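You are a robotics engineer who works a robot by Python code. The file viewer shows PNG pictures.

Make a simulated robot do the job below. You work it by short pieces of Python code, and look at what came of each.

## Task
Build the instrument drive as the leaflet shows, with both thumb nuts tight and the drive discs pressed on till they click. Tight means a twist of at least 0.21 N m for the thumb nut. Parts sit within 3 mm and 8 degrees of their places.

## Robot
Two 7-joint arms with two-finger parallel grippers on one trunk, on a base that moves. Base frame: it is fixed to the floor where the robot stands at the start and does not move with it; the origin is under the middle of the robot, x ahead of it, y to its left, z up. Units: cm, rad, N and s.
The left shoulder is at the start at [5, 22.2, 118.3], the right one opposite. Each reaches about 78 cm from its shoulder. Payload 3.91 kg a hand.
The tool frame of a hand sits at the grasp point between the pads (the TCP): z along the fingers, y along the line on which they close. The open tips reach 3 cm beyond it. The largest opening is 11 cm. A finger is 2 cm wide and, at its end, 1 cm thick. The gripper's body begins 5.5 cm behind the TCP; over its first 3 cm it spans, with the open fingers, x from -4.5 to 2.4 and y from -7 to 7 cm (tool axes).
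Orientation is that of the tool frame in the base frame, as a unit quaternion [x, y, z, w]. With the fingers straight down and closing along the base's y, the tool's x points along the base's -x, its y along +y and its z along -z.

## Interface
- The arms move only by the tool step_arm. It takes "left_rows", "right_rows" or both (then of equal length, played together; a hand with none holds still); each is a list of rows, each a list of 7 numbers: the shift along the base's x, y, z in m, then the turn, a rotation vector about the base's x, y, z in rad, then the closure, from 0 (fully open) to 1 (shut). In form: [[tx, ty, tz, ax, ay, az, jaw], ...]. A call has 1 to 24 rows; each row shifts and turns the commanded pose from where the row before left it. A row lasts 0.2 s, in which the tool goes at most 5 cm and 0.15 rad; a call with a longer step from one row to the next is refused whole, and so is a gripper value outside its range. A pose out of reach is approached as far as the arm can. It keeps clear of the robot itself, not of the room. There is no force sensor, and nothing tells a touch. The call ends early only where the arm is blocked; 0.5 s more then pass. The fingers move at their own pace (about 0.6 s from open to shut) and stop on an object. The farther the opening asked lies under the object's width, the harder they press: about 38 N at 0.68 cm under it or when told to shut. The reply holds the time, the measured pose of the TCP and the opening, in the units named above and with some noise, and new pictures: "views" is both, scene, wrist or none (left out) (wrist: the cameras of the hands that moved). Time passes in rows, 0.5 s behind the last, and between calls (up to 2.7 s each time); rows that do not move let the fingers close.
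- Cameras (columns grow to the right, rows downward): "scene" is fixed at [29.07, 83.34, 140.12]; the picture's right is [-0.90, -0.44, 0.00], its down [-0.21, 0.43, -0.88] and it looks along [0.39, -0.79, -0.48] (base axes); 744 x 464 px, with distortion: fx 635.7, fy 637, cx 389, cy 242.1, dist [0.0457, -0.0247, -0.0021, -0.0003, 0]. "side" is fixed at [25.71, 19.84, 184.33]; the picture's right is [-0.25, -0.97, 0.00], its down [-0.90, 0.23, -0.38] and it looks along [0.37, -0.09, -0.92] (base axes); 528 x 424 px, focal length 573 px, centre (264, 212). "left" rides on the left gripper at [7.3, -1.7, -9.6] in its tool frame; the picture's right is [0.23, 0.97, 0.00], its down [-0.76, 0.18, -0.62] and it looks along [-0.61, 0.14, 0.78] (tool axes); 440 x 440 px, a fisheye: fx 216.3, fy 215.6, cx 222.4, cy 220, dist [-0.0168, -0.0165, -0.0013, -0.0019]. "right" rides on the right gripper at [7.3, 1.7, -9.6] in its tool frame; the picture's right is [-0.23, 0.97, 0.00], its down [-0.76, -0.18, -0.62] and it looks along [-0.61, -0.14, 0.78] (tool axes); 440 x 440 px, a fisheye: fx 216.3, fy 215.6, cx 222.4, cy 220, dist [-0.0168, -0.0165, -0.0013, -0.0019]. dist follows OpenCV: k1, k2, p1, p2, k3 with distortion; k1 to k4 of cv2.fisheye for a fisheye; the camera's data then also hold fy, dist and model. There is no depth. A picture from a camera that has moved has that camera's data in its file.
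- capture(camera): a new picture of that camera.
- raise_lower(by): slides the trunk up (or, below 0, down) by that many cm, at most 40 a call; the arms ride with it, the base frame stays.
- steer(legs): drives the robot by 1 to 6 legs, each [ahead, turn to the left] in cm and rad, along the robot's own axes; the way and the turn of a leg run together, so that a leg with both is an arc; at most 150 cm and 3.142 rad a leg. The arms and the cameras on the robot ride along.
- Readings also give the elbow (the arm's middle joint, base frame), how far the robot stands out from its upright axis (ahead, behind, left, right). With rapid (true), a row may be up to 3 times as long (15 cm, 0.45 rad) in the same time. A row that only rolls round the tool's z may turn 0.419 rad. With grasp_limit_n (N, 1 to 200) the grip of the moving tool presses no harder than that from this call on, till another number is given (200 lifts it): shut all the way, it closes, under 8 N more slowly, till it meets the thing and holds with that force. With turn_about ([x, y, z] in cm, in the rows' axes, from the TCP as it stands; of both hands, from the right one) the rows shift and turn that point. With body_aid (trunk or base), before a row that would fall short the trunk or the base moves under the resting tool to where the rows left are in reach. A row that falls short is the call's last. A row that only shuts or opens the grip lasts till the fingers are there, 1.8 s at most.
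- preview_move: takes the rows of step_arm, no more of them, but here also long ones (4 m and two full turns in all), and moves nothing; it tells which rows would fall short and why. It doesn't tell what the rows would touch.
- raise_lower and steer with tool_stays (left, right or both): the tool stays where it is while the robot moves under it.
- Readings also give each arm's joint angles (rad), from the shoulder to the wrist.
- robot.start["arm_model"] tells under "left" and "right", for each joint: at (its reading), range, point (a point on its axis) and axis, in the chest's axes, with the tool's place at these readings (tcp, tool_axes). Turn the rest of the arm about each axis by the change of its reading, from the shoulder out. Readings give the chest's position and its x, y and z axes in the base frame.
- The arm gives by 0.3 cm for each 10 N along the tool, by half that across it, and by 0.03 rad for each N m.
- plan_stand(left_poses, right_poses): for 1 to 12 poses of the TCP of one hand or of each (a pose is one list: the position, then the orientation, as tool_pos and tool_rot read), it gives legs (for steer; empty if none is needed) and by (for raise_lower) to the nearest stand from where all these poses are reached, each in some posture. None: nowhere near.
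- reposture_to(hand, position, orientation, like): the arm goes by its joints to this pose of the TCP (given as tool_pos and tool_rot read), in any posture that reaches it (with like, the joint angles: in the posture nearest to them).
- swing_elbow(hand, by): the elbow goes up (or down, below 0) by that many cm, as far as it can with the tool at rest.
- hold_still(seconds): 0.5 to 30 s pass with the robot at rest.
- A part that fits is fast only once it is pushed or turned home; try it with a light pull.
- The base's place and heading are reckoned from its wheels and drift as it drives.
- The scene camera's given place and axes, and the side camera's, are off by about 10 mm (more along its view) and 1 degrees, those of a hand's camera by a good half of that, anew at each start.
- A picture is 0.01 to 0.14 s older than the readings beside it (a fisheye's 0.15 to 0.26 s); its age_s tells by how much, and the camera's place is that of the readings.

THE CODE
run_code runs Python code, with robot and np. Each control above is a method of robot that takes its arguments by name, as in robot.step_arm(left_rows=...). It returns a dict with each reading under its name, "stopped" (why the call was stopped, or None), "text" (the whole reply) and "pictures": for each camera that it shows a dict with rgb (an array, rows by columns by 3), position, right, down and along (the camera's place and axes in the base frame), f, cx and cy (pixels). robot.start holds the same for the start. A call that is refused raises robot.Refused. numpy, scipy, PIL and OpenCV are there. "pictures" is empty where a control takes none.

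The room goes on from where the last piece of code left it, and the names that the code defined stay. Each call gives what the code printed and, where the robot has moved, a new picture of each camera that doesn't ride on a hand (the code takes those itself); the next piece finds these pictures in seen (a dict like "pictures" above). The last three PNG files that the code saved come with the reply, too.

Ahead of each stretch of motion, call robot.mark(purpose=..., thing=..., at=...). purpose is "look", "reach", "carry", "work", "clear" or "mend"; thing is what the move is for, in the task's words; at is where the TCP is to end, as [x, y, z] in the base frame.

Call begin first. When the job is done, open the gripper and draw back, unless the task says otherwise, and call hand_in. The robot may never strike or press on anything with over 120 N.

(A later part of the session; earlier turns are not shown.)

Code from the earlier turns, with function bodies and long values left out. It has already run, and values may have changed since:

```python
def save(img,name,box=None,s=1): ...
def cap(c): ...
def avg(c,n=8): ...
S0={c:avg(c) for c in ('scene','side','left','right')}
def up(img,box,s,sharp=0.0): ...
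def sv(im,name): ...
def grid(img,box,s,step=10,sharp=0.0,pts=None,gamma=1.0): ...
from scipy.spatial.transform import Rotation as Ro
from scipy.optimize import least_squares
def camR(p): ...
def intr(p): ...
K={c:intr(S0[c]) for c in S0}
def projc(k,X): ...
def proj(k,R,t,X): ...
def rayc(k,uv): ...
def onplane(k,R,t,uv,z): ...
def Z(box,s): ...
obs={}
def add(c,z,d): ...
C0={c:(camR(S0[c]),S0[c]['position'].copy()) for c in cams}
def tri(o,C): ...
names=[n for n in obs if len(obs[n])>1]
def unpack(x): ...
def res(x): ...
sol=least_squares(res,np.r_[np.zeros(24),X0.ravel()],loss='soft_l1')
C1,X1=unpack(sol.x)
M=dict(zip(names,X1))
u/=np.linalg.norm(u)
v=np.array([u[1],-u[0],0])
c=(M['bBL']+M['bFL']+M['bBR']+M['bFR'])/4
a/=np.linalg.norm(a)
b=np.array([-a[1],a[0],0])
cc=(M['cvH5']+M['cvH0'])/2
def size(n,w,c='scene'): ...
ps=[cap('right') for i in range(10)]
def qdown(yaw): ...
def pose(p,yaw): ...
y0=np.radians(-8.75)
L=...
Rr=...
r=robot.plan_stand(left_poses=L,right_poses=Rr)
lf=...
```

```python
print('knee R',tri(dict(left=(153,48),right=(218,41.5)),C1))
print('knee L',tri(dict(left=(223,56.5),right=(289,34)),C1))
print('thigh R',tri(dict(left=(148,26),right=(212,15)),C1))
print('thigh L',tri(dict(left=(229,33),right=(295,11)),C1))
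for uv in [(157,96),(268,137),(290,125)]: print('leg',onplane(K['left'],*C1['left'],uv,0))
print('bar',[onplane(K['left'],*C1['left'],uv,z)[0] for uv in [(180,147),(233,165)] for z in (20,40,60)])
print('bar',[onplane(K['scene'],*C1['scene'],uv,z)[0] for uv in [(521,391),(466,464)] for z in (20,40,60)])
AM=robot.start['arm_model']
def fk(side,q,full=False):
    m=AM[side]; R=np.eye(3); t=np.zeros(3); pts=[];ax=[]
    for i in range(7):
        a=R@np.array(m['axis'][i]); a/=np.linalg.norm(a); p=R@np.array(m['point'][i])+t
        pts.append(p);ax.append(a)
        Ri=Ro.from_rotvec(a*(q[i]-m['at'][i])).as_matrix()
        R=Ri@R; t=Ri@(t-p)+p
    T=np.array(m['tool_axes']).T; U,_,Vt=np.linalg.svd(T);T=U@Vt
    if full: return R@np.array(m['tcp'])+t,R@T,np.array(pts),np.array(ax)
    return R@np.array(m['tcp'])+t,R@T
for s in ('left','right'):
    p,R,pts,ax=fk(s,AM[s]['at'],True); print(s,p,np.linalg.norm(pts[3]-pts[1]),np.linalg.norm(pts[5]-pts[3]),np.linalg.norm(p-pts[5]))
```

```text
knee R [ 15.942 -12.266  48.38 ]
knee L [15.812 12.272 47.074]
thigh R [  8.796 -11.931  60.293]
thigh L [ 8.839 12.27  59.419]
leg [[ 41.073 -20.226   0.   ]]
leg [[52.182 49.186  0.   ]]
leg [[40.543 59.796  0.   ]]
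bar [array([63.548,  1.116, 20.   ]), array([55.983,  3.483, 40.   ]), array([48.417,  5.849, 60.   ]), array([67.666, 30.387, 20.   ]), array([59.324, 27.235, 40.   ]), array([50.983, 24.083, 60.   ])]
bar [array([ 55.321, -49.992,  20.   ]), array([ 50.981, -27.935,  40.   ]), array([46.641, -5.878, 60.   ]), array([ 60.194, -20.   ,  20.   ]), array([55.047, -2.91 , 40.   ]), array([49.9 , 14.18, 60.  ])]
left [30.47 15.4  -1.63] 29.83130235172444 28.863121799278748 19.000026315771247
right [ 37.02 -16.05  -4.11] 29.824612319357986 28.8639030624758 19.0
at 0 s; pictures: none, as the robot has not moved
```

```python
def Rdown(yaw): return Ro.from_quat(qdown(yaw)).as_matrix()
def ik(side,p,R,q0,it=200,w=0.02):
    rg=np.array(AM[side]['range']);q=np.array(q0,float);mid=rg.mean(1);half=(rg[:,1]-rg[:,0])/2
    for i in range(it):
        pp,RR,pts,ax=fk(side,q,True)
        e=np.r_[(p-pp)/30,Ro.from_matrix(R@RR.T).as_rotvec()]
        J=np.vstack([np.cross(ax,pp-pts).T/30,ax.T])
        Jp=J.T@np.linalg.inv(J@J.T+1e-4*np.eye(6))
        g=-((q-mid)/half)**5/half
        dq=Jp@e+w*(np.eye(7)-Jp@J)@g
        dq*=min(1,0.2/(np.abs(dq).max()+1e-9)); q=np.clip(q+dq,rg[:,0],rg[:,1])
    return q,np.linalg.norm(e),np.minimum(q-rg[:,0],rg[:,1]-q).min(),pts[3]
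def tochest(p,yaw,st):
    Rz=Ro.from_euler('z',st[2]).as_matrix()
    return Rz.T@(np.array(p,float)-[st[0],st[1],118.3]),Rdown(yaw-st[2])
st=(18.8,23.4,np.radians(-20))
for n in ['red','sp1','yellow','d1','nut2','be1','id1','sL_t','iB_b','sR_t','sFR_t']:
    for z in (89.3,100):
        p=M[n].copy();p[2]=z
        q,e,m,el=ik('right',*tochest(p,y0,st),AM['right']['at'],60)
        print(n,z,q.round(2),round(e,3),round(m,2),el.round(0))
for p,yw in [((81.8,36.8,89),y0-np.pi/2),((81.8,36.8,100),y0-np.pi/2),((59.3,15.6,94.6),y0),((70,48,112),y0-np.pi/4)]:
    q,e,m,el=ik('left',*tochest(p,yw,st),AM['left']['at'],60);print(p,q.round(2),round(e,3),round(m,2),el.round(0))
print([onplane(K['left'],*C1['left'],(259,2),z)[0] for z in (60,70,80)])
```

```text
red 89.3 [ 1.2   1.24 -1.5   2.06 -1.81  1.38 -2.5 ] 0.0 0.46 [ 16. -50.  -4.]
red 100 [ 1.41  1.28 -1.37  2.12 -1.58  1.64 -2.5 ] 0.0 0.37 [ 15. -50.  -1.]
sp1 89.3 [ 1.24  1.14 -1.48  1.81 -1.76  1.39 -2.66] 0.0 0.35 [ 19. -48.  -5.]
sp1 100 [ 1.44  1.17 -1.39  1.87 -1.6   1.65 -2.65] 0.0 0.35 [ 18. -49.  -1.]
yellow 89.3 [ 1.26  0.77 -1.64  2.23 -1.92  1.49 -1.85] 0.0 0.28 [ 27. -41.  -7.]
yellow 100 [ 1.51  0.78 -1.48  2.3  -1.57  1.64 -1.82] 0.0 0.22 [ 28. -42.  -1.]
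d1 89.3 [ 1.3   0.83 -1.49  1.46 -1.74  1.43 -2.7 ] 0.0 0.3 [ 26. -43.  -6.]
d1 100 [ 1.49  0.86 -1.43  1.52 -1.63  1.65 -2.68] 0.0 0.32 [ 26. -43.  -1.]
nut2 89.3 [ 1.24  0.97 -1.55  2.11 -1.86  1.45 -2.18] 0.0 0.4 [ 22. -46.  -6.]
nut2 100 [ 1.46  0.99 -1.42  2.17 -1.59  1.65 -2.16] 0.0 0.34 [ 23. -46.  -2.]
be1 89.3 [ 1.34  0.42 -1.57  1.45 -1.77  1.46 -2.29] 0.0 0.55 [ 32. -32.  -6.]
be1 100 [ 1.53  0.44 -1.5   1.51 -1.61  1.63 -2.26] 0.0 0.38 [ 33. -33.  -1.]
id1 89.3 [ 1.33  0.48 -1.58  1.61 -1.79  1.46 -2.19] 0.0 0.55 [ 32. -34.  -6.]
id1 100 [ 1.53  0.5  -1.49  1.67 -1.6   1.63 -2.17] 0.0 0.38 [ 32. -35.  -1.]
sL_t 89.3 [ 1.36 -0.28 -1.67  1.11 -1.74  1.45 -1.93] 0.0 0.12 [ 32. -12.  -6.]
sL_t 100 [ 1.59 -0.26 -1.57  1.18 -1.56  1.58 -1.9 ] 0.0 0.14 [ 33. -13.   0.]
iB_b 89.3 [ 1.36 -0.23 -1.65  1.06 -1.74  1.45 -2.03] 0.0 0.17 [ 33. -14.  -6.]
iB_b 100 [ 1.58 -0.21 -1.56  1.13 -1.57  1.58 -1.99] 0.0 0.19 [ 34. -14.   0.]
sR_t 89.3 [ 1.35  0.25 -1.63  1.57 -1.78  1.46 -2.  ] 0.0 0.54 [ 34. -28.  -6.]
sR_t 100 [ 1.56  0.26 -1.53  1.63 -1.58  1.61 -1.97] 0.0 0.4 [ 34. -28.  -0.]
sFR_t 89.3 [ 1.36  0.14 -1.66  1.6  -1.79  1.46 -1.86] 0.0 0.54 [ 34. -25.  -6.]
sFR_t 100 [ 1.57  0.16 -1.55  1.66 -1.57  1.59 -1.84] 0.0 0.41 [ 35. -25.   0.]
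(81.8, 36.8, 89) [ 1.41  0.77 -1.66  1.1   1.56 -1.34 -1.04] 0.0 0.66 [27. 41. -4.]
(81.8, 36.8, 100) [ 1.6   0.81 -1.6   1.17  1.59 -1.57 -1.01] 0.0 0.43 [27. 42.  1.]
(59.3, 15.6, 94.6) [ 1.61  0.46 -1.78  1.81  1.56 -1.38  1.54] 0.0 0.63 [33. 34.  1.]
(70, 48, 112) [ 1.87  1.3  -1.51  1.72  1.71 -1.9  -0.15] 0.0 0.1 [14. 50.  3.]
[array([-6.102, 17.596, 60.   ]), array([-1.635, 17.002, 70.   ]), array([ 2.832, 16.408, 80.   ])]
at 0 s; pictures: none, as the robot has not moved
```

```python
for st in [(19.5,24.5,np.radians(-15)),(19.5,26,np.radians(-14))]:
    print(st)
    for n in ['red','sp1','yellow','d1','sL_t','iB_b']:
        p=M[n].copy();p[2]=95
        q,e,m,el=ik('right',*tochest(p,y0,st),AM['right']['at'],60)
        print(n,q.round(2),round(e,3),round(m,2),el.round(0))
    for p,yw in [((81.8,36.8,89),y0-np.pi/2),((59.3,15.6,94.6),y0)]:
        q,e,m,el=ik('left',*tochest(p,yw,st),AM['left']['at'],60);print(p,q.round(2),round(e,3),round(m,2),el.round(0))
st=(19.5,25.5,np.radians(-15));a=np.radians(63)
A=np.array([[np.sin(a)-np.sin(st[2]),np.cos(a)],[np.cos(st[2])-np.cos(a),np.sin(a)]])
rho,s_=np.linalg.solve(A,st[:2]);print(rho,s_)
legs=[[0,a],[s_,0],[rho*(a-st[2]),st[2]-a]];print(legs)
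```

```text
(19.5, 24.5, np.float64(-0.2617993877991494))
red [ 1.27  1.47 -1.42  2.17 -1.68  1.47 -2.54] 0.0 0.34 [ 10. -52.  -1.]
sp1 [ 1.31  1.35 -1.41  1.92 -1.66  1.49 -2.67] 0.0 0.33 [ 13. -51.  -2.]
yellow [ 1.36  0.95 -1.53  2.38 -1.75  1.57 -1.82] 0.0 0.13 [ 24. -45.  -4.]
d1 [ 1.37  1.03 -1.44  1.61 -1.67  1.54 -2.68] 0.0 0.32 [ 22. -47.  -3.]
sL_t [ 1.48 -0.1  -1.61  1.35 -1.65  1.52 -1.8 ] 0.0 0.3 [ 34. -17.  -3.]
iB_b [ 1.48 -0.04 -1.6   1.31 -1.66  1.53 -1.9 ] 0.0 0.36 [ 35. -19.  -3.]
(81.8, 36.8, 89) [ 1.41  0.6  -1.65  1.    1.55 -1.36 -1.05] 0.0 0.65 [30. 37. -4.]
(59.3, 15.6, 94.6) [ 1.61  0.3  -1.77  1.71  1.58 -1.38  1.51] 0.0 0.63 [34. 29.  1.]
(19.5, 26, np.float64(-0.24434609527920614))
red [ 1.27  1.52 -1.42  2.15 -1.67  1.45 -2.6 ] 0.0 0.37 [  9. -52.  -1.]
sp1 [ 1.3   1.39 -1.41  1.9  -1.65  1.48 -2.73] 0.0 0.28 [ 12. -51.  -2.]
yellow [ 1.34  1.03 -1.51  2.39 -1.75  1.56 -1.87] 0.0 0.12 [ 22. -47.  -4.]
d1 [ 1.37  1.08 -1.43  1.59 -1.67  1.53 -2.73] 0.0 0.28 [ 21. -47.  -3.]
sL_t [ 1.48 -0.03 -1.61  1.41 -1.66  1.52 -1.79] 0.0 0.37 [ 35. -19.  -3.]
iB_b [ 1.47  0.03 -1.59  1.37 -1.66  1.53 -1.9 ] 0.0 0.43 [ 35. -21.  -3.]
(81.8, 36.8, 89) [ 1.41  0.53 -1.65  0.95  1.55 -1.36 -1.05] 0.0 0.64 [31. 35. -4.]
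(59.3, 15.6, 94.6) [ 1.61  0.23 -1.77  1.64  1.6  -1.38  1.49] 0.0 0.63 [34. 27.  1.]
7.319726110211757 24.413708578992324
[[0, np.float64(1.0995574287564276)], [np.float64(24.413708578992324), 0], [np.float64(9.964759035456614), np.float64(-1.361356816555577)]]
at 0 s; pictures: none, as the robot has not moved
```

```python
st=(18.8,24.3,np.radians(-16));a=np.radians(62)
A=np.array([[np.sin(a)-np.sin(st[2]),np.cos(a)],[np.cos(st[2])-np.cos(a),np.sin(a)]])
rho,s_=np.linalg.solve(A,st[:2])
legs=[[0.0,float(a)],[float(s_),0.0],[float(rho*(a-st[2])),float(st[2]-a)]];print(legs)
robot.mark(purpose="reach",thing="the parts on the mat (stand at the bench)",at=[50.0,-1.3,114.2])
r=robot.steer(legs=legs); print(r['text']); last=r
```

```text
[[0.0, 1.0821041362364843], [23.87102489756491, 0.0], [8.922176160304845, -1.361356816555577]]
time_s: 8.1
left_tool_pos: [51.97, 30.3, 116.71]
left_tool_rot: [0.139, 0.99, -0.001, -0.001]
left_finger_gap: 11.0
left_joint angles: [2.054, 0.82, -1.442, 2.142, 2.122, -1.782, 1.403]
left_elbow: [53.52, 58.3, 128.59]
right_tool_pos: [49.73, -1.58, 114.21]
right_tool_rot: [0.139, 0.99, -0.001, 0.0]
right_finger_gap: 10.97
right_joint angles: [1.737, 0.756, -1.244, 1.965, -1.276, 1.922, -1.859]
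right_elbow: [33.68, -23.13, 122.47]
trunk travel left (down, up): [-42.5, 5.7]
robot x, y, heading: [17.95, 24.25, -0.278]
stands out: [41.5, 29.3, 48.8, 47.9]
chest position: [18.51, 24.06, 118.32]
chest axes: [[0.9613, -0.2755, 0.0], [0.2755, 0.9613, 0.0001], [0.0, -0.0001, 1.0]]
at 8 s; pictures: scene, side
```

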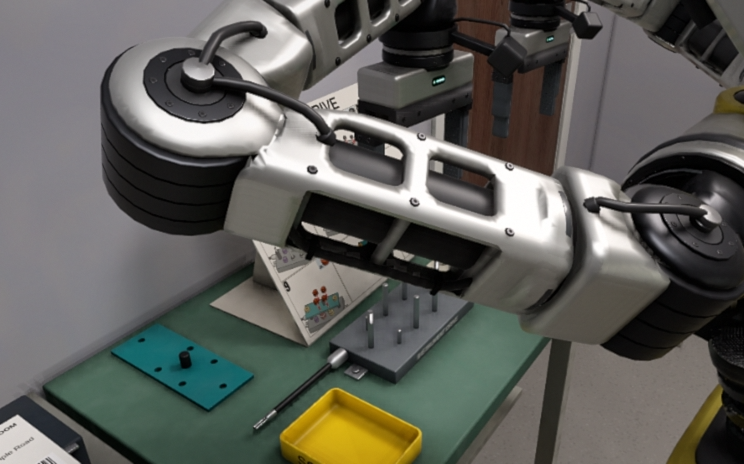

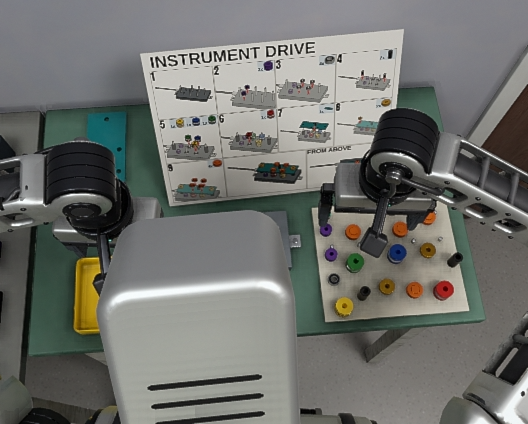

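```python
V=[]  # stored hand-camera views
def view(c,tag,n=6):
    p=avg(c,n); p['cam']=c; p['tag']=tag; p['rd']={k:v for k,v in last.items() if k not in('pictures','text')}
    V.append(p); return p
pr=view('right','stand');pl=view('left','stand')
for p in (pr,pl):
    c_=p['cam']; Rt=Ro.from_quat(last[c_+'_tool_rot']).as_matrix(); tt=np.array(last[c_+'_tool_pos'])
    print(p['position'],Rt.T@(p['position']-tt)); print(Rt.T@camR(p))
    Rt=Ro.from_quat(robot.start[c_+'_tool_rot']).as_matrix(); tt=np.array(robot.start[c_+'_tool_pos'])
    print(Rt.T@(S0[c_]['position']-tt)); print(Rt.T@camR(S0[c_]))
    pts=[proj(K[c_],camR(p),p['position'],M[n])[0] for n in names]
    sv(grid(p['f32'],(40,60,400,330),4,step=20,pts=pts),c_+'.png')
```

```text
[ 42.96   1.88 123.73] [ 7.458  1.443 -9.525]
[[-0.228 -0.762 -0.606]
 [ 0.974 -0.179 -0.141]
 [-0.001 -0.623  0.782]]
[ 7.18  1.59 -9.67]
[[-0.226 -0.762 -0.607]
 [ 0.974 -0.177 -0.141]
 [ 0.    -0.623  0.782]]
[ 44.46  30.65 126.23] [ 7.332 -1.753 -9.504]
[[ 0.228 -0.761 -0.607]
 [ 0.974  0.176  0.146]
 [-0.004 -0.624  0.781]]
[ 7.333 -1.625 -9.655]
[[ 0.227 -0.762 -0.607]
 [ 0.974  0.176  0.142]
 [-0.001 -0.624  0.782]]
at 8 s; pictures: right.png, left.png
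```

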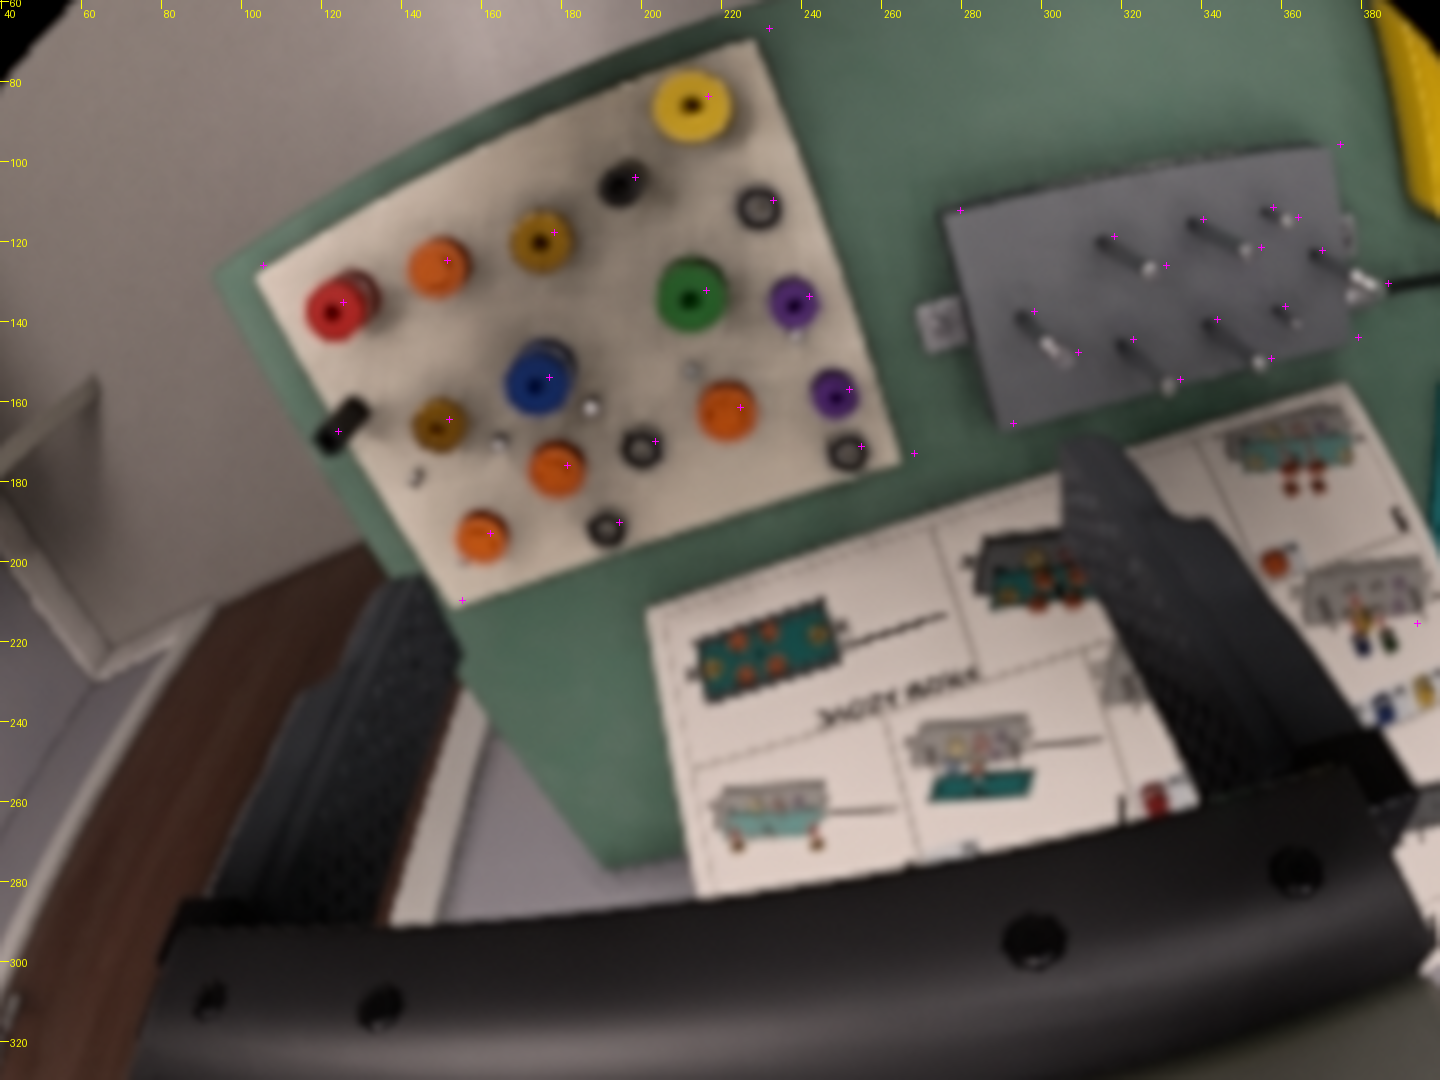

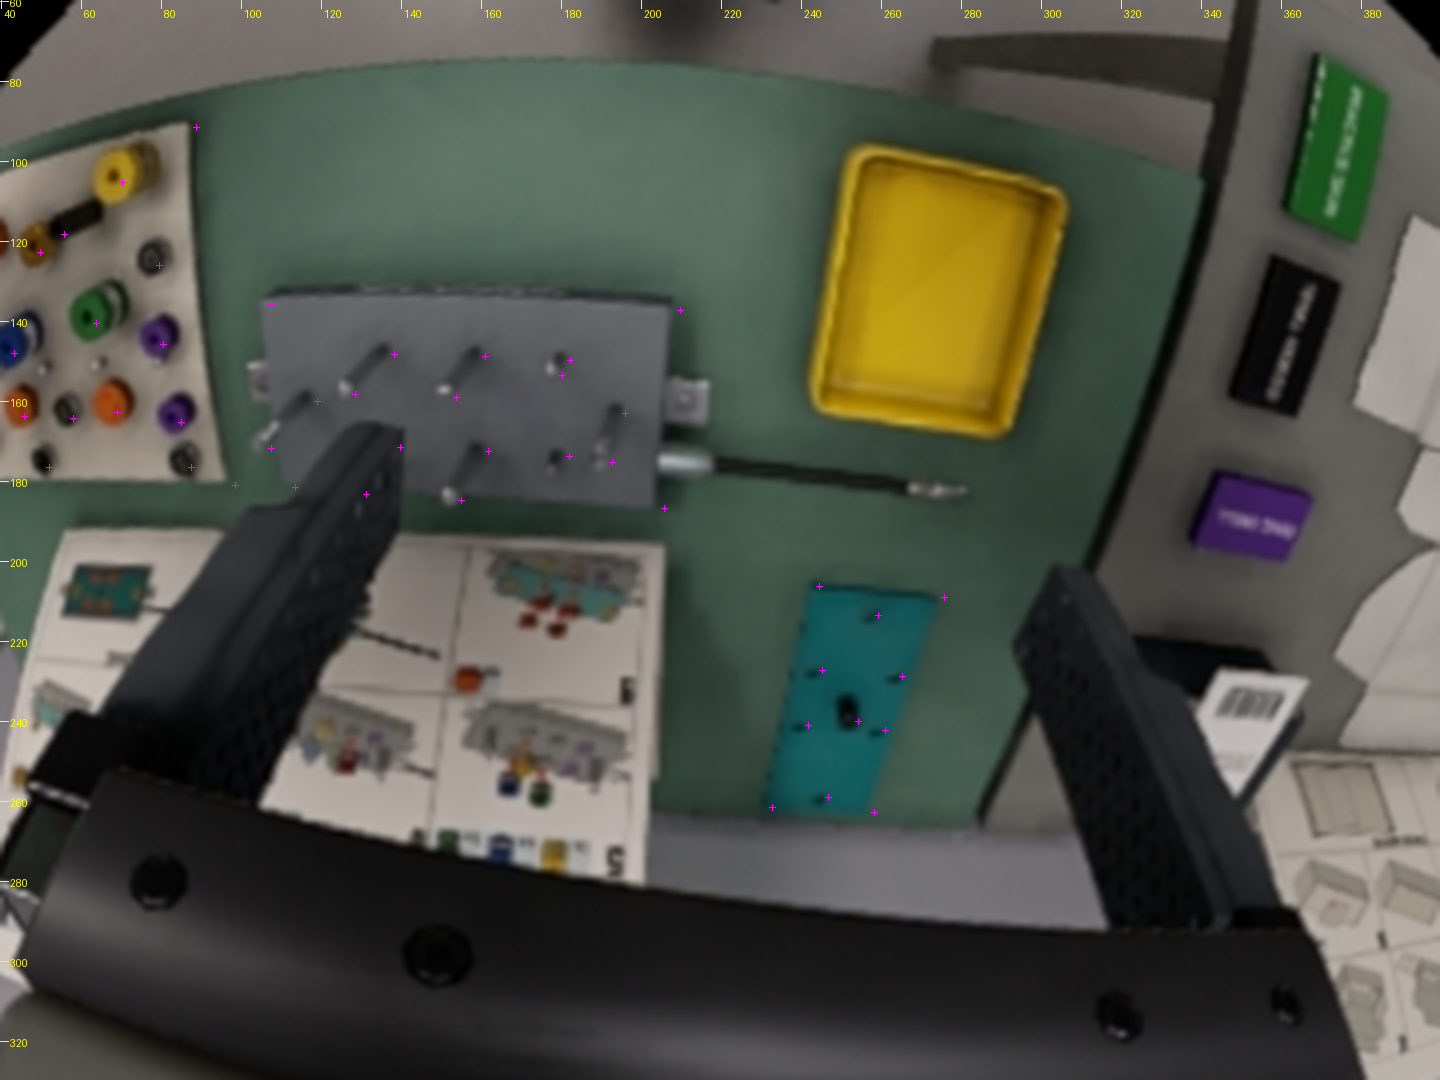

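```python
rows=[]
for i in range(6):
    r=robot.hold_still(seconds=0.5); last=r
    p=cap('right')
    pf,Rf=fk('right',r['right_joint angles'])
    rows.append(np.r_[r['right_tool_pos'],p['position'],pf,r['chest position'],r['robot x, y, heading'][:2]])
    print(r['time_s'],r['right_tool_rot'],p['along'],p['right'],r['right_joint angles'],r['right_finger_gap'],r['chest axes'][0])
rows=np.array(rows);print(rows);print(rows.std(0,ddof=1))
import os; print(os.listdir('.'))
```

```text
8.6 [0.139, 0.99, -0.001, 0.0] [ 0.544 -0.304 -0.782] [ 0.487  0.874 -0.001] [1.737, 0.756, -1.244, 1.965, -1.276, 1.922, -1.859] 10.97 [0.9612, -0.2758, 0.0]
9.1 [0.139, 0.99, -0.001, 0.0] [ 0.544 -0.304 -0.782] [ 0.487  0.874 -0.001] [1.737, 0.756, -1.244, 1.965, -1.276, 1.922, -1.859] 10.97 [0.9612, -0.2758, 0.0]
9.6 [0.139, 0.99, -0.001, 0.0] [ 0.544 -0.304 -0.782] [ 0.487  0.873 -0.001] [1.737, 0.756, -1.244, 1.965, -1.276, 1.922, -1.859] 10.97 [0.9612, -0.2758, 0.0]
10.1 [0.139, 0.99, -0.001, 0.0] [ 0.544 -0.304 -0.782] [ 0.487  0.873 -0.001] [1.737, 0.756, -1.244, 1.965, -1.276, 1.922, -1.859] 10.97 [0.9612, -0.2758, 0.0]
10.6 [0.139, 0.99, -0.001, 0.0] [ 0.544 -0.304 -0.782] [ 0.487  0.873 -0.001] [1.737, 0.756, -1.244, 1.965, -1.276, 1.922, -1.859] 10.97 [0.9612, -0.2758, 0.0]
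11.1 [0.139, 0.99, -0.001, 0.0] [ 0.544 -0.304 -0.782] [ 0.487  0.873 -0.001] [1.737, 0.756, -1.244, 1.965, -1.276, 1.922, -1.859] 10.97 [0.9612, -0.2758, 0.0]
[[ 49.73   -1.57  114.2    42.96    1.89  123.73   37.024 -16.069  -4.079  18.52   24.06  118.32   17.96   24.24 ]
 [ 49.73   -1.57  114.2    42.96    1.89  123.73   37.024 -16.069  -4.079  18.52   24.06  118.32   17.96   24.24 ]
 [ 49.73   -1.58  114.2    42.96    1.89  123.73   37.024 -16.069  -4.079  18.52   24.06  118.32   17.96   24.24 ]
 [ 49.73   -1.58  114.2    42.96    1.89  123.73   37.024 -16.069  -4.079  18.52   24.06  118.32   17.96   24.24 ]
 [ 49.73   -1.58  114.2    42.96    1.89  123.73   37.024 -16.069  -4.079  18.52   24.06  118.32   17.96   24.24 ]
 [ 49.73   -1.58  114.2    42.96    1.89  123.73   37.024 -16.069  -4.079  18.52   24.06  118.32   17.96   24.24 ]]
[0.    0.005 0.    0.    0.    0.    0.    0.    0.    0.    0.    0.    0.    0.   ]
['now.json', '.link', '.new', 'a.png', '.mark', 'c.png', '.shown', 'printed.txt', 'left.png', 'pics', 'b.png', 'right.png']
at 11 s; pictures: scene, side
```

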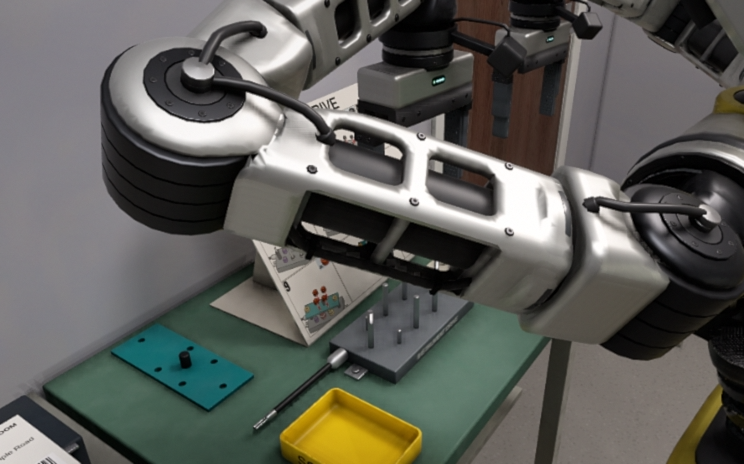

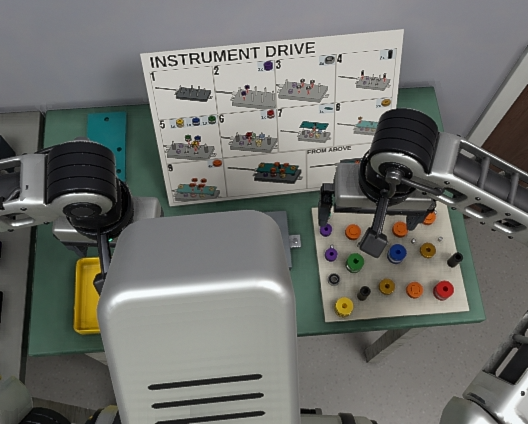

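```python
HE0={}
for c_,sg in (('right',1),('left',-1)):
    al=np.array([-0.6067,-0.1415*sg,0.7822]); rt=np.array([-0.2272*sg,0.9738,0]); dn=np.cross(al,rt)
    R=np.array([rt,dn,al]).T;U,_,Vt=np.linalg.svd(R)
    HE0[c_]=(U@Vt,np.array([7.3,1.7*sg,-9.6]))
print(HE0)
def fingerpts(g):
    return np.array([[x,s*(g/2+dy),z] for s in(1,-1) for x in(1,-1) for dy in(0,1) for z in (3,0,-3)])
for c_ in('right','left'):
    im=(S0[c_]['f32']+[p for p in V if p['cam']==c_][0]['f32'])/2
    pts=proj(K[c_],*HE0[c_],fingerpts(11))
    sv(grid(im,(60,150,400,310),4,step=20,pts=pts,gamma=0.5),c_+'.png')
```

```text
{'right': (array([[-0.227, -0.762, -0.607],
       [ 0.974, -0.178, -0.142],
       [-0.   , -0.623,  0.782]]), array([ 7.3,  1.7, -9.6])), 'left': (array([[ 0.227, -0.762, -0.607],
       [ 0.974,  0.178,  0.142],
       [ 0.   , -0.623,  0.782]]), array([ 7.3, -1.7, -9.6]))}
at 11 s; pictures: right.png, left.png
```

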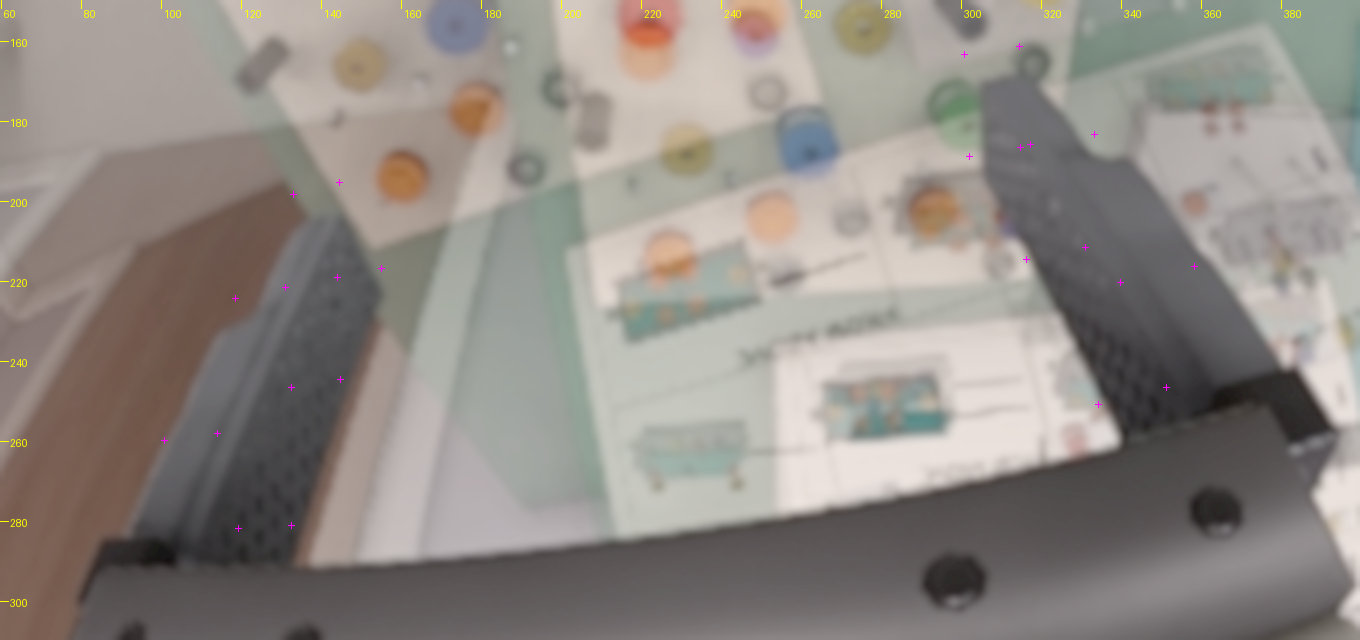

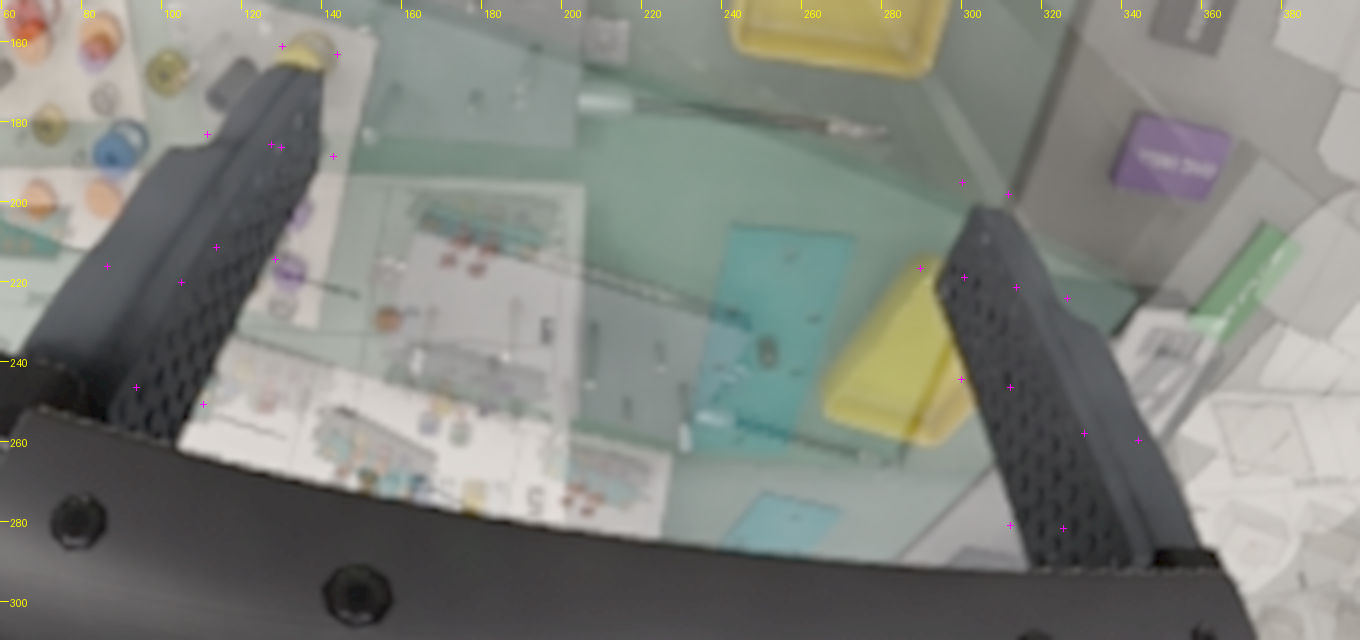

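```python
o2={'right':{},'left':{}}
z4=Z((40,60),4)
for n,p in dict(red=(332,313),blue=(535,385),green=(689,299),yellow=(691,105),id2=(794,305),id1=(836,396),nut2=(540,242),nut1=(437,428),mFL=(754,38),mFR=(255,277),mBL=(903,463),bFR=(945,213),bBR=(1003,431),bFL=(1330,146),be4=(759,208),be1=(848,452),be3=(641,449),be2=(606,529)).items(): o2['right'][n]=z4(*p)
for n,p in dict(mFL=(190,122),mBL=(226,481),bFR=(263,300),bFL=(671,303),bBL=(655,507),cvH0=(870,616),cvH1=(812,673),cvH2=(893,679),cvH3=(799,727),cvH4=(877,733),cvH5=(820,800),yellow=(113,176),green=(88,317),id2=(156,338),id1=(174,415)).items(): o2['left'][n]=z4(*p)
def toolpose(rd,s): return Ro.from_quat(rd[s+'_tool_rot']).as_matrix(),np.array(rd[s+'_tool_pos'],float)
def he_of(x,s): return HE0[s][0]@Ro.from_rotvec(x[:3]).as_matrix(),HE0[s][1]+x[3:6]
def res2(x):
    r=[];X=x[27:].reshape(-1,3)
    C={}
    for i,c_ in enumerate(('scene','side')):
        C[c_]=(Ro.from_rotvec(x[6*i:6*i+3]).as_matrix()@C0[c_][0],C0[c_][1]+x[6*i+3:6*i+6]); r+=list(x[6*i:6*i+3]/0.012)+list(x[6*i+3:6*i+6]/0.7)
    Rz=Ro.from_euler('z',x[26]).as_matrix(); tz=np.r_[x[24:26],0]; r+=list(x[24:26]/1.5)+[x[26]/0.03]
    for i,s in enumerate(('left','right')):
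        h=x[12+6*i:18+6*i]; Rh,th=he_of(h,s); r+=list(h[:3]/0.007)+list(h[3:]/0.4)
        Rt,tt=toolpose(robot.start,s); C[s]=(Rt@Rh,Rt@th+tt)
        Rt,tt=toolpose(last,s)
        for n,uv in o2[s].items(): r+=list((proj(K[s],Rt@Rh,Rt@th+tt,Rz@X[names.index(n)]+tz)[0]-uv)/0.5)
    for n,Xp in zip(names,X):
        for c_,uv in obs[n].items(): r+=list((proj(K[c_],*C[c_],Xp)[0]-uv)/0.35)
    for grp in (['bBL','bFL','bFR','bBR','sL_b','sBL_b','sBR_b','sFL_b','sFR_b','iF_b','sR_b','iB_b'],['mBL','mBR','mFL','mFR'],['cvH0','cvH1','cvH2','cvH3','cvH4','cvH5']):
        zz=np.array([X[names.index(n),2] for n in grp]); r+=list((zz-zz.mean())/0.03)
    return np.array(r)
sol2=least_squares(res2,np.r_[sol.x[:12],np.zeros(15),X1.ravel()],loss='soft_l1')
x=sol2.x;print(x[:24].reshape(4,6),x[24:27],np.sqrt(np.mean(res2(x)**2)))
Rz2=Ro.from_euler('z',x[26]).as_matrix(); tz2=np.r_[x[24:26],0]
W=dict(zip(names,x[27:].reshape(-1,3)@Rz2.T+tz2))
for n in ['id1','id2','bFL','bFR','bBL','bBR','mFL','mBR','knob','iF_t','sL_t']: print(n,W[n],M[n])
HE={s:he_of(x[12+6*i:18+6*i],s) for i,s in enumerate(('left','right'))}
for s in HE: print(s,proj(K[s],*HE[s],[[1,5.5,3],[-1,5.5,3],[1,-5.5,3],[-1,-5.5,3]]))
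```

```text
[[ 0.016 -0.004 -0.001 -0.055 -0.264  0.807]
 [-0.011  0.003  0.015 -0.361  0.128  0.381]
 [-0.006  0.001 -0.002 -0.326  0.035  0.299]
 [ 0.002 -0.001  0.006  0.157  0.006  0.04 ]] [-0.114  0.015 -0.008] 0.5925537467771524
id1 [58.181 -1.022 87.49 ] [58.096 -0.507 87.501]
id2 [53.427 -0.633 87.478] [53.329 -0.132 87.509]
bFL [56.056 27.351 87.459] [55.79  27.845 87.435]
bFR [52.779  6.96  87.46 ] [52.654  7.411 87.441]
bBL [66.686 25.634 87.467] [66.36  26.224 87.443]
bBR [63.348  5.243 87.467] [63.2    5.776 87.443]
mFL [42.253  3.681 85.99 ] [42.129  4.099 86.094]
mBR [ 59.31  -25.056  85.993] [ 59.346 -24.388  86.103]
knob [82.2   36.129 87.853] [81.762 36.818 87.761]
iF_t [58.028 21.968 89.693] [57.774 22.48  89.672]
sL_t [60.981 24.321 93.161] [60.727 24.841 93.106]
left [[302.723 192.635]
 [291.643 214.634]
 [142.129 159.13 ]
 [140.997 185.47 ]]
right [[300.909 165.579]
 [302.087 190.856]
 [145.211 198.288]
 [155.967 219.464]]
at 11 s; pictures: none, as the robot has not moved
```

```python
def yawof(R): return float(np.arctan2(-R[1,0],-R[0,0]))
CMD={s:dict(p=np.array(last[s+'_tool_pos'],float),yaw=yawof(toolpose(last,s)[0]),gap=11.0) for s in('left','right')}
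print(CMD)
LOG=[]
def jaw(g): return float(np.clip(1-g/11.0,0,1))
def plan(s,wps,vmax=4.0,wmax=0.14,rc=1.5,n=None,acc=2.0,vend=None):
    """wps: list of (pos,yaw); returns rows of [dp(cm),dyaw] along a rounded path with eased speed"""
    P=[np.r_[CMD[s]['p'],CMD[s]['yaw']]]+[np.r_[np.array(p,float),y] for p,y in wps]
    P=np.array(P); pts=[P[0]]
    for i in range(1,len(P)-1):
        a,b,c_=P[i-1],P[i],P[i+1]; la=np.linalg.norm((b-a)[:3]);lb=np.linalg.norm((c_-b)[:3])
        fa=min(rc/la,0.5) if la>1e-6 else 0; fb=min(rc/lb,0.5) if lb>1e-6 else 0
        A=b+(a-b)*fa;B=b+(c_-b)*fb
        for t in np.linspace(0,1,12): pts.append((1-t)**2*A+2*t*(1-t)*b+t*t*B)
    pts.append(P[-1]);pts=np.array(pts);d=np.diff(pts,axis=0)
    cost=np.maximum(np.linalg.norm(d[:,:3],axis=1)/vmax,np.abs(d[:,3])/wmax)+1e-9
    S=np.r_[0,np.cumsum(cost)];T=S[-1]
    def prof(n):
        k=np.arange(n)+0.5; w=np.minimum(1,np.minimum(k/acc+0.15,(n-k)/acc+0.15)); return w
    if n is None:
        n=1
        while prof(n).sum()<T: n+=1
    w=prof(n);ss=np.r_[0,np.cumsum(w)]/w.sum()*T
    Q=np.array([np.interp(ss,S,pts[:,j]) for j in range(4)]).T
    return np.diff(Q,axis=0)
def mkrows(D,g):
    gs=g if hasattr(g,'__len__') else [g]*len(D)
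    return [[float(d[0]/100),float(d[1]/100),float(d[2]/100),0.0,0.0,float(d[3]),jaw(gg)] for d,gg in zip(D,gs)]
def send(rows,**kw):
    """rows: dict side -> rows"""
    global last
    n=len(next(iter(rows.values())))
    for i in range(0,n,24):
        a={s+'_rows':r[i:i+24] for s,r in rows.items()}
        r=robot.step_arm(views='none',**a,**kw); last=r
        for s in rows:
            A=np.array(a[s+'_rows']); CMD[s]['p']=CMD[s]['p']+100*A[:,:3].sum(0); CMD[s]['yaw']+=A[:,5].sum(); CMD[s]['gap']=11*(1-A[-1,6])
            Rt,tt=toolpose(r,s)
            LOG.append(dict(s=s,cmd=CMD[s]['p'].copy(),yaw=CMD[s]['yaw'],rd={k:v for k,v in r.items() if k not in('pictures','text')}))
            tilt=Rt[:2,2]
            print(f"t={r['time_s']} {s} cmd {CMD[s]['p'].round(2)} yaw {np.degrees(CMD[s]['yaw']):.1f} | read-cmd {(tt-CMD[s]['p']).round(2)} yaw {np.degrees(yawof(Rt)):.1f} tilt {tilt.round(3)} gap {r[s+'_finger_gap']} q {r[s+'_joint angles']} chest {r['chest position']}")
        if r['stopped']: print('STOPPED',r['stopped'],r['text']); return False
    return True
def go(s,wps,g=None,**kw):
    pk={k:kw.pop(k) for k in list(kw) if k in('vmax','wmax','rc','n','acc')}
    D=plan(s,wps,**pk); return send({s:mkrows(D,CMD[s]['gap'] if g is None else g)},**kw)
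DL=plan('left',[((71,47,111),np.radians(-60))]); DR=plan('right',[((55.5,-1.0,101),np.radians(-5))],n=len(DL))
rows=dict(left=mkrows(DL,11),right=mkrows(DR,3.3))
print(len(DL));print(robot.preview_move(left_rows=rows['left'],right_rows=rows['right'])['text'])
```

```text
{'left': {'p': array([ 51.99,  30.3 , 116.7 ]), 'yaw': -0.27898630962905696, 'gap': 11.0}, 'right': {'p': array([ 49.73,  -1.58, 114.2 ]), 'yaw': -0.2789841103063021, 'gap': 11.0}}
8
every row is in reach
at 11 s; pictures: scene, side
```

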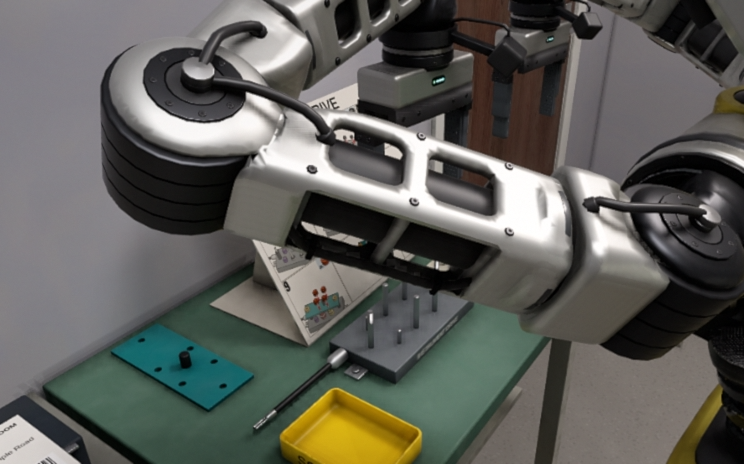

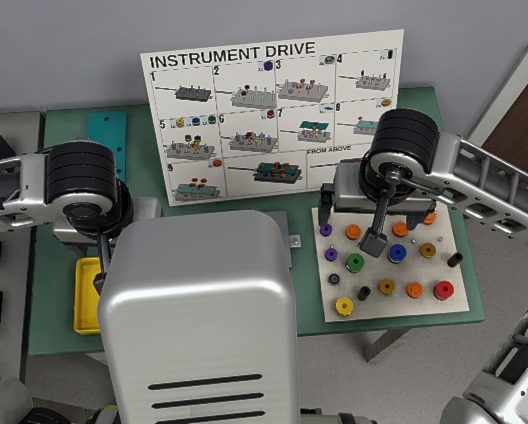

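```python
robot.mark(purpose="reach",thing="first purple idler pulley (left hand makes room)",at=[55.5,-1.0,101])
send(rows)
pr=view('right','mid1');pl=view('left','park')
sv(grid(pr['f32'],(0,0,440,330),3,step=20,gamma=0.8),'a.png')
sv(grid(pl['f32'],(0,0,440,330),3,step=20,gamma=0.8),'b.png')
```

```text
t=13.2 left cmd [ 71.  47. 111.] yaw -60.0 | read-cmd [-0.06 -0.02 -0.13] yaw -60.2 tilt [-0.005  0.003] gap 11.0 q [1.808, 1.131, -1.506, 1.618, 1.689, -1.848, -0.264] chest [18.52, 24.06, 118.28]
t=13.2 right cmd [ 55.5  -1.  101. ] yaw -5.0 | read-cmd [-0.07 -0.   -0.15] yaw -5.2 tilt [-0.004  0.   ] gap 3.34 q [1.587, 0.686, -1.536, 1.85, -1.543, 1.613, -2.168] chest [18.52, 24.06, 118.28]
at 13 s; pictures: scene, side, a.png, b.png
```

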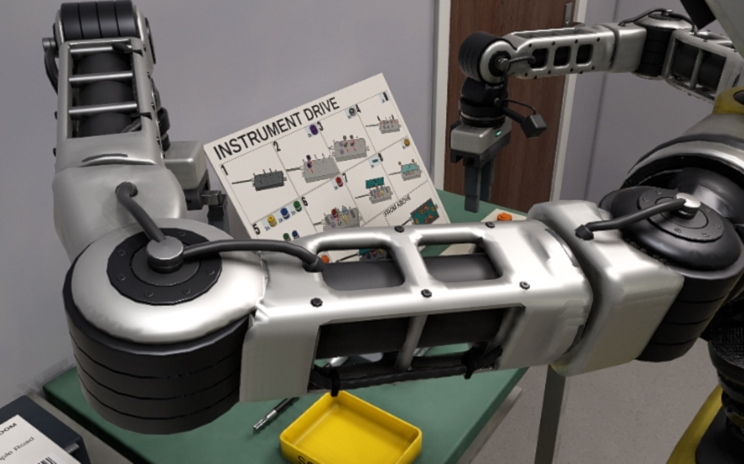

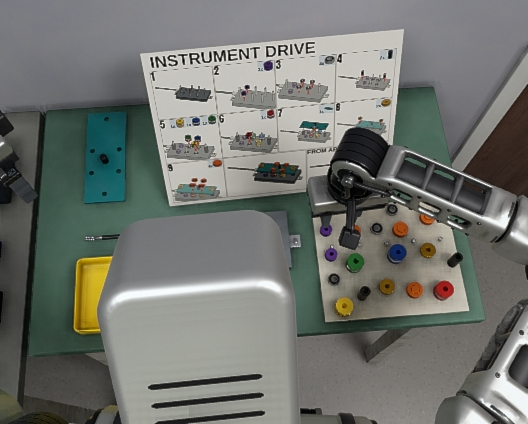

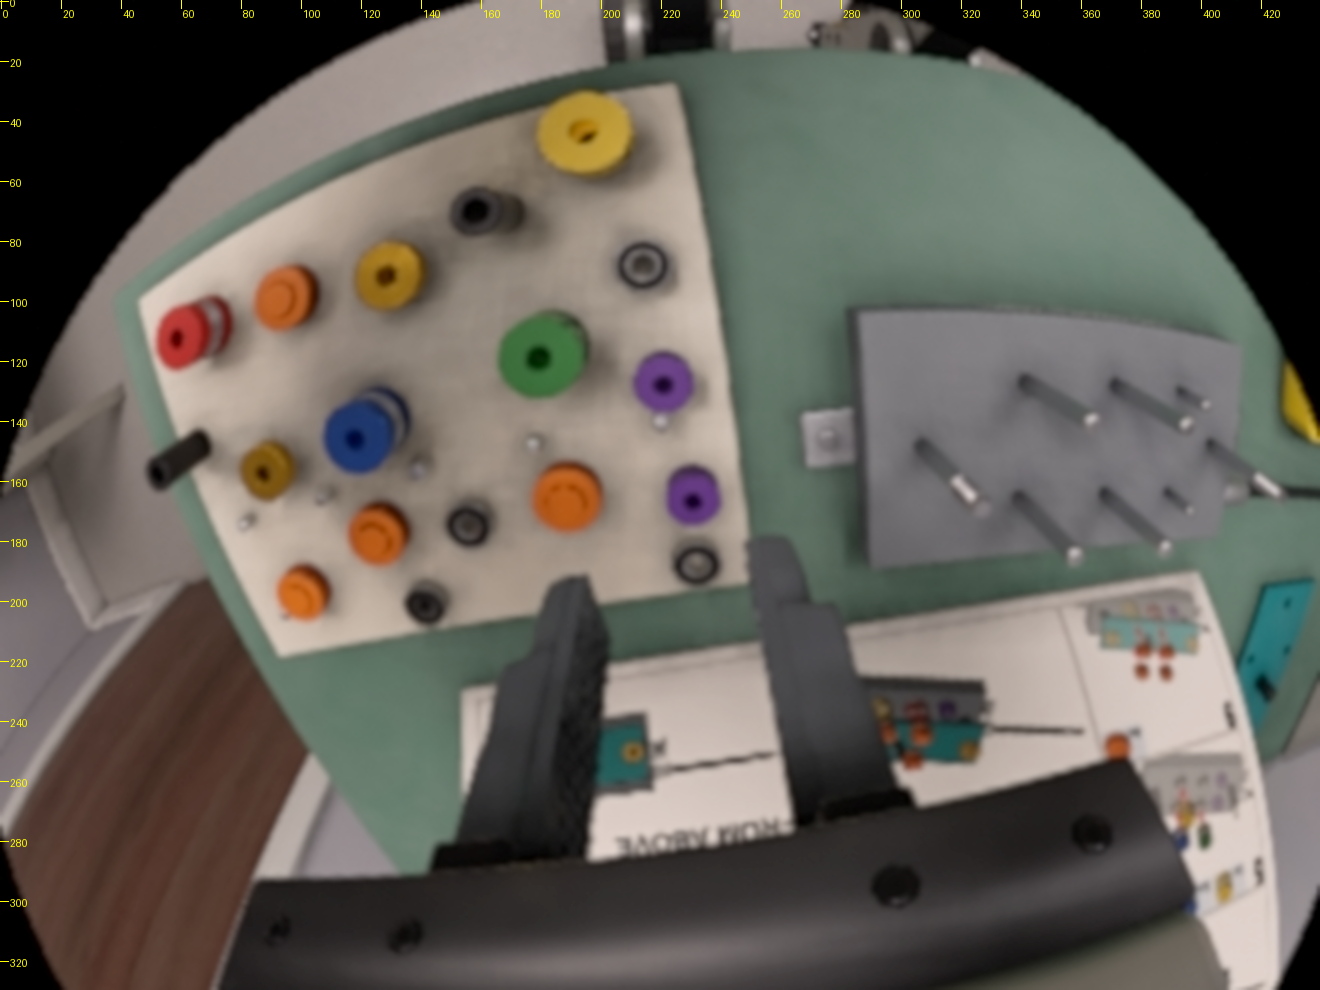

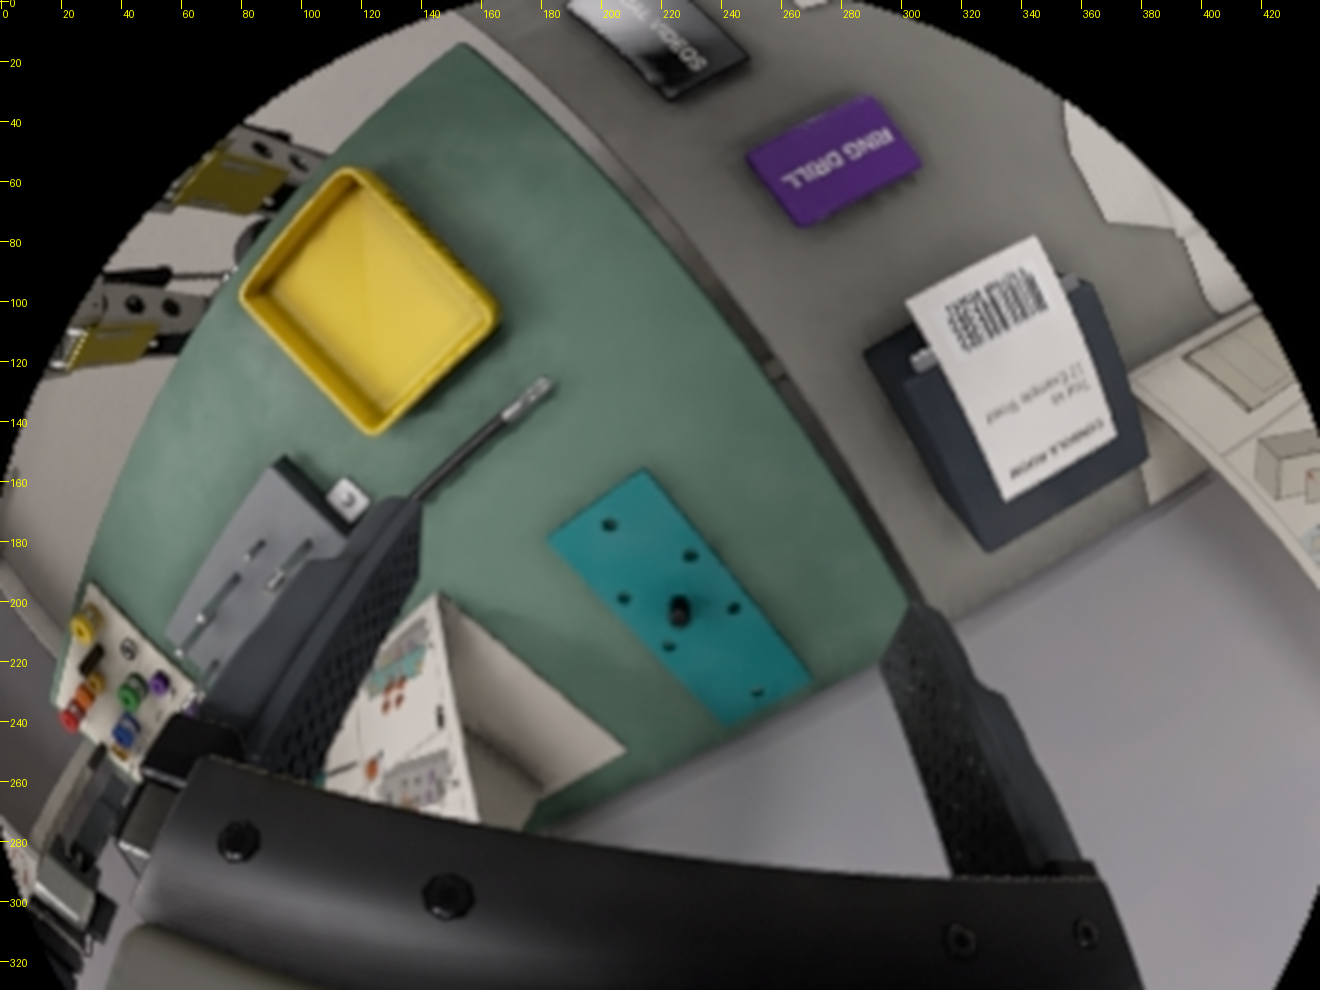

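```python
sv(grid(pr['f32'],(150,150,310,290),9,step=10,gamma=0.55),'a.png')
sv(grid(pr['f32'],(260,90,440,200),8,step=10,gamma=0.9),'b.png')
sv(grid(pr['f32'],(100,20,260,200),7,step=10,gamma=0.8),'c.png')
```

```text
at 13 s; pictures: a.png, b.png, c.png
```

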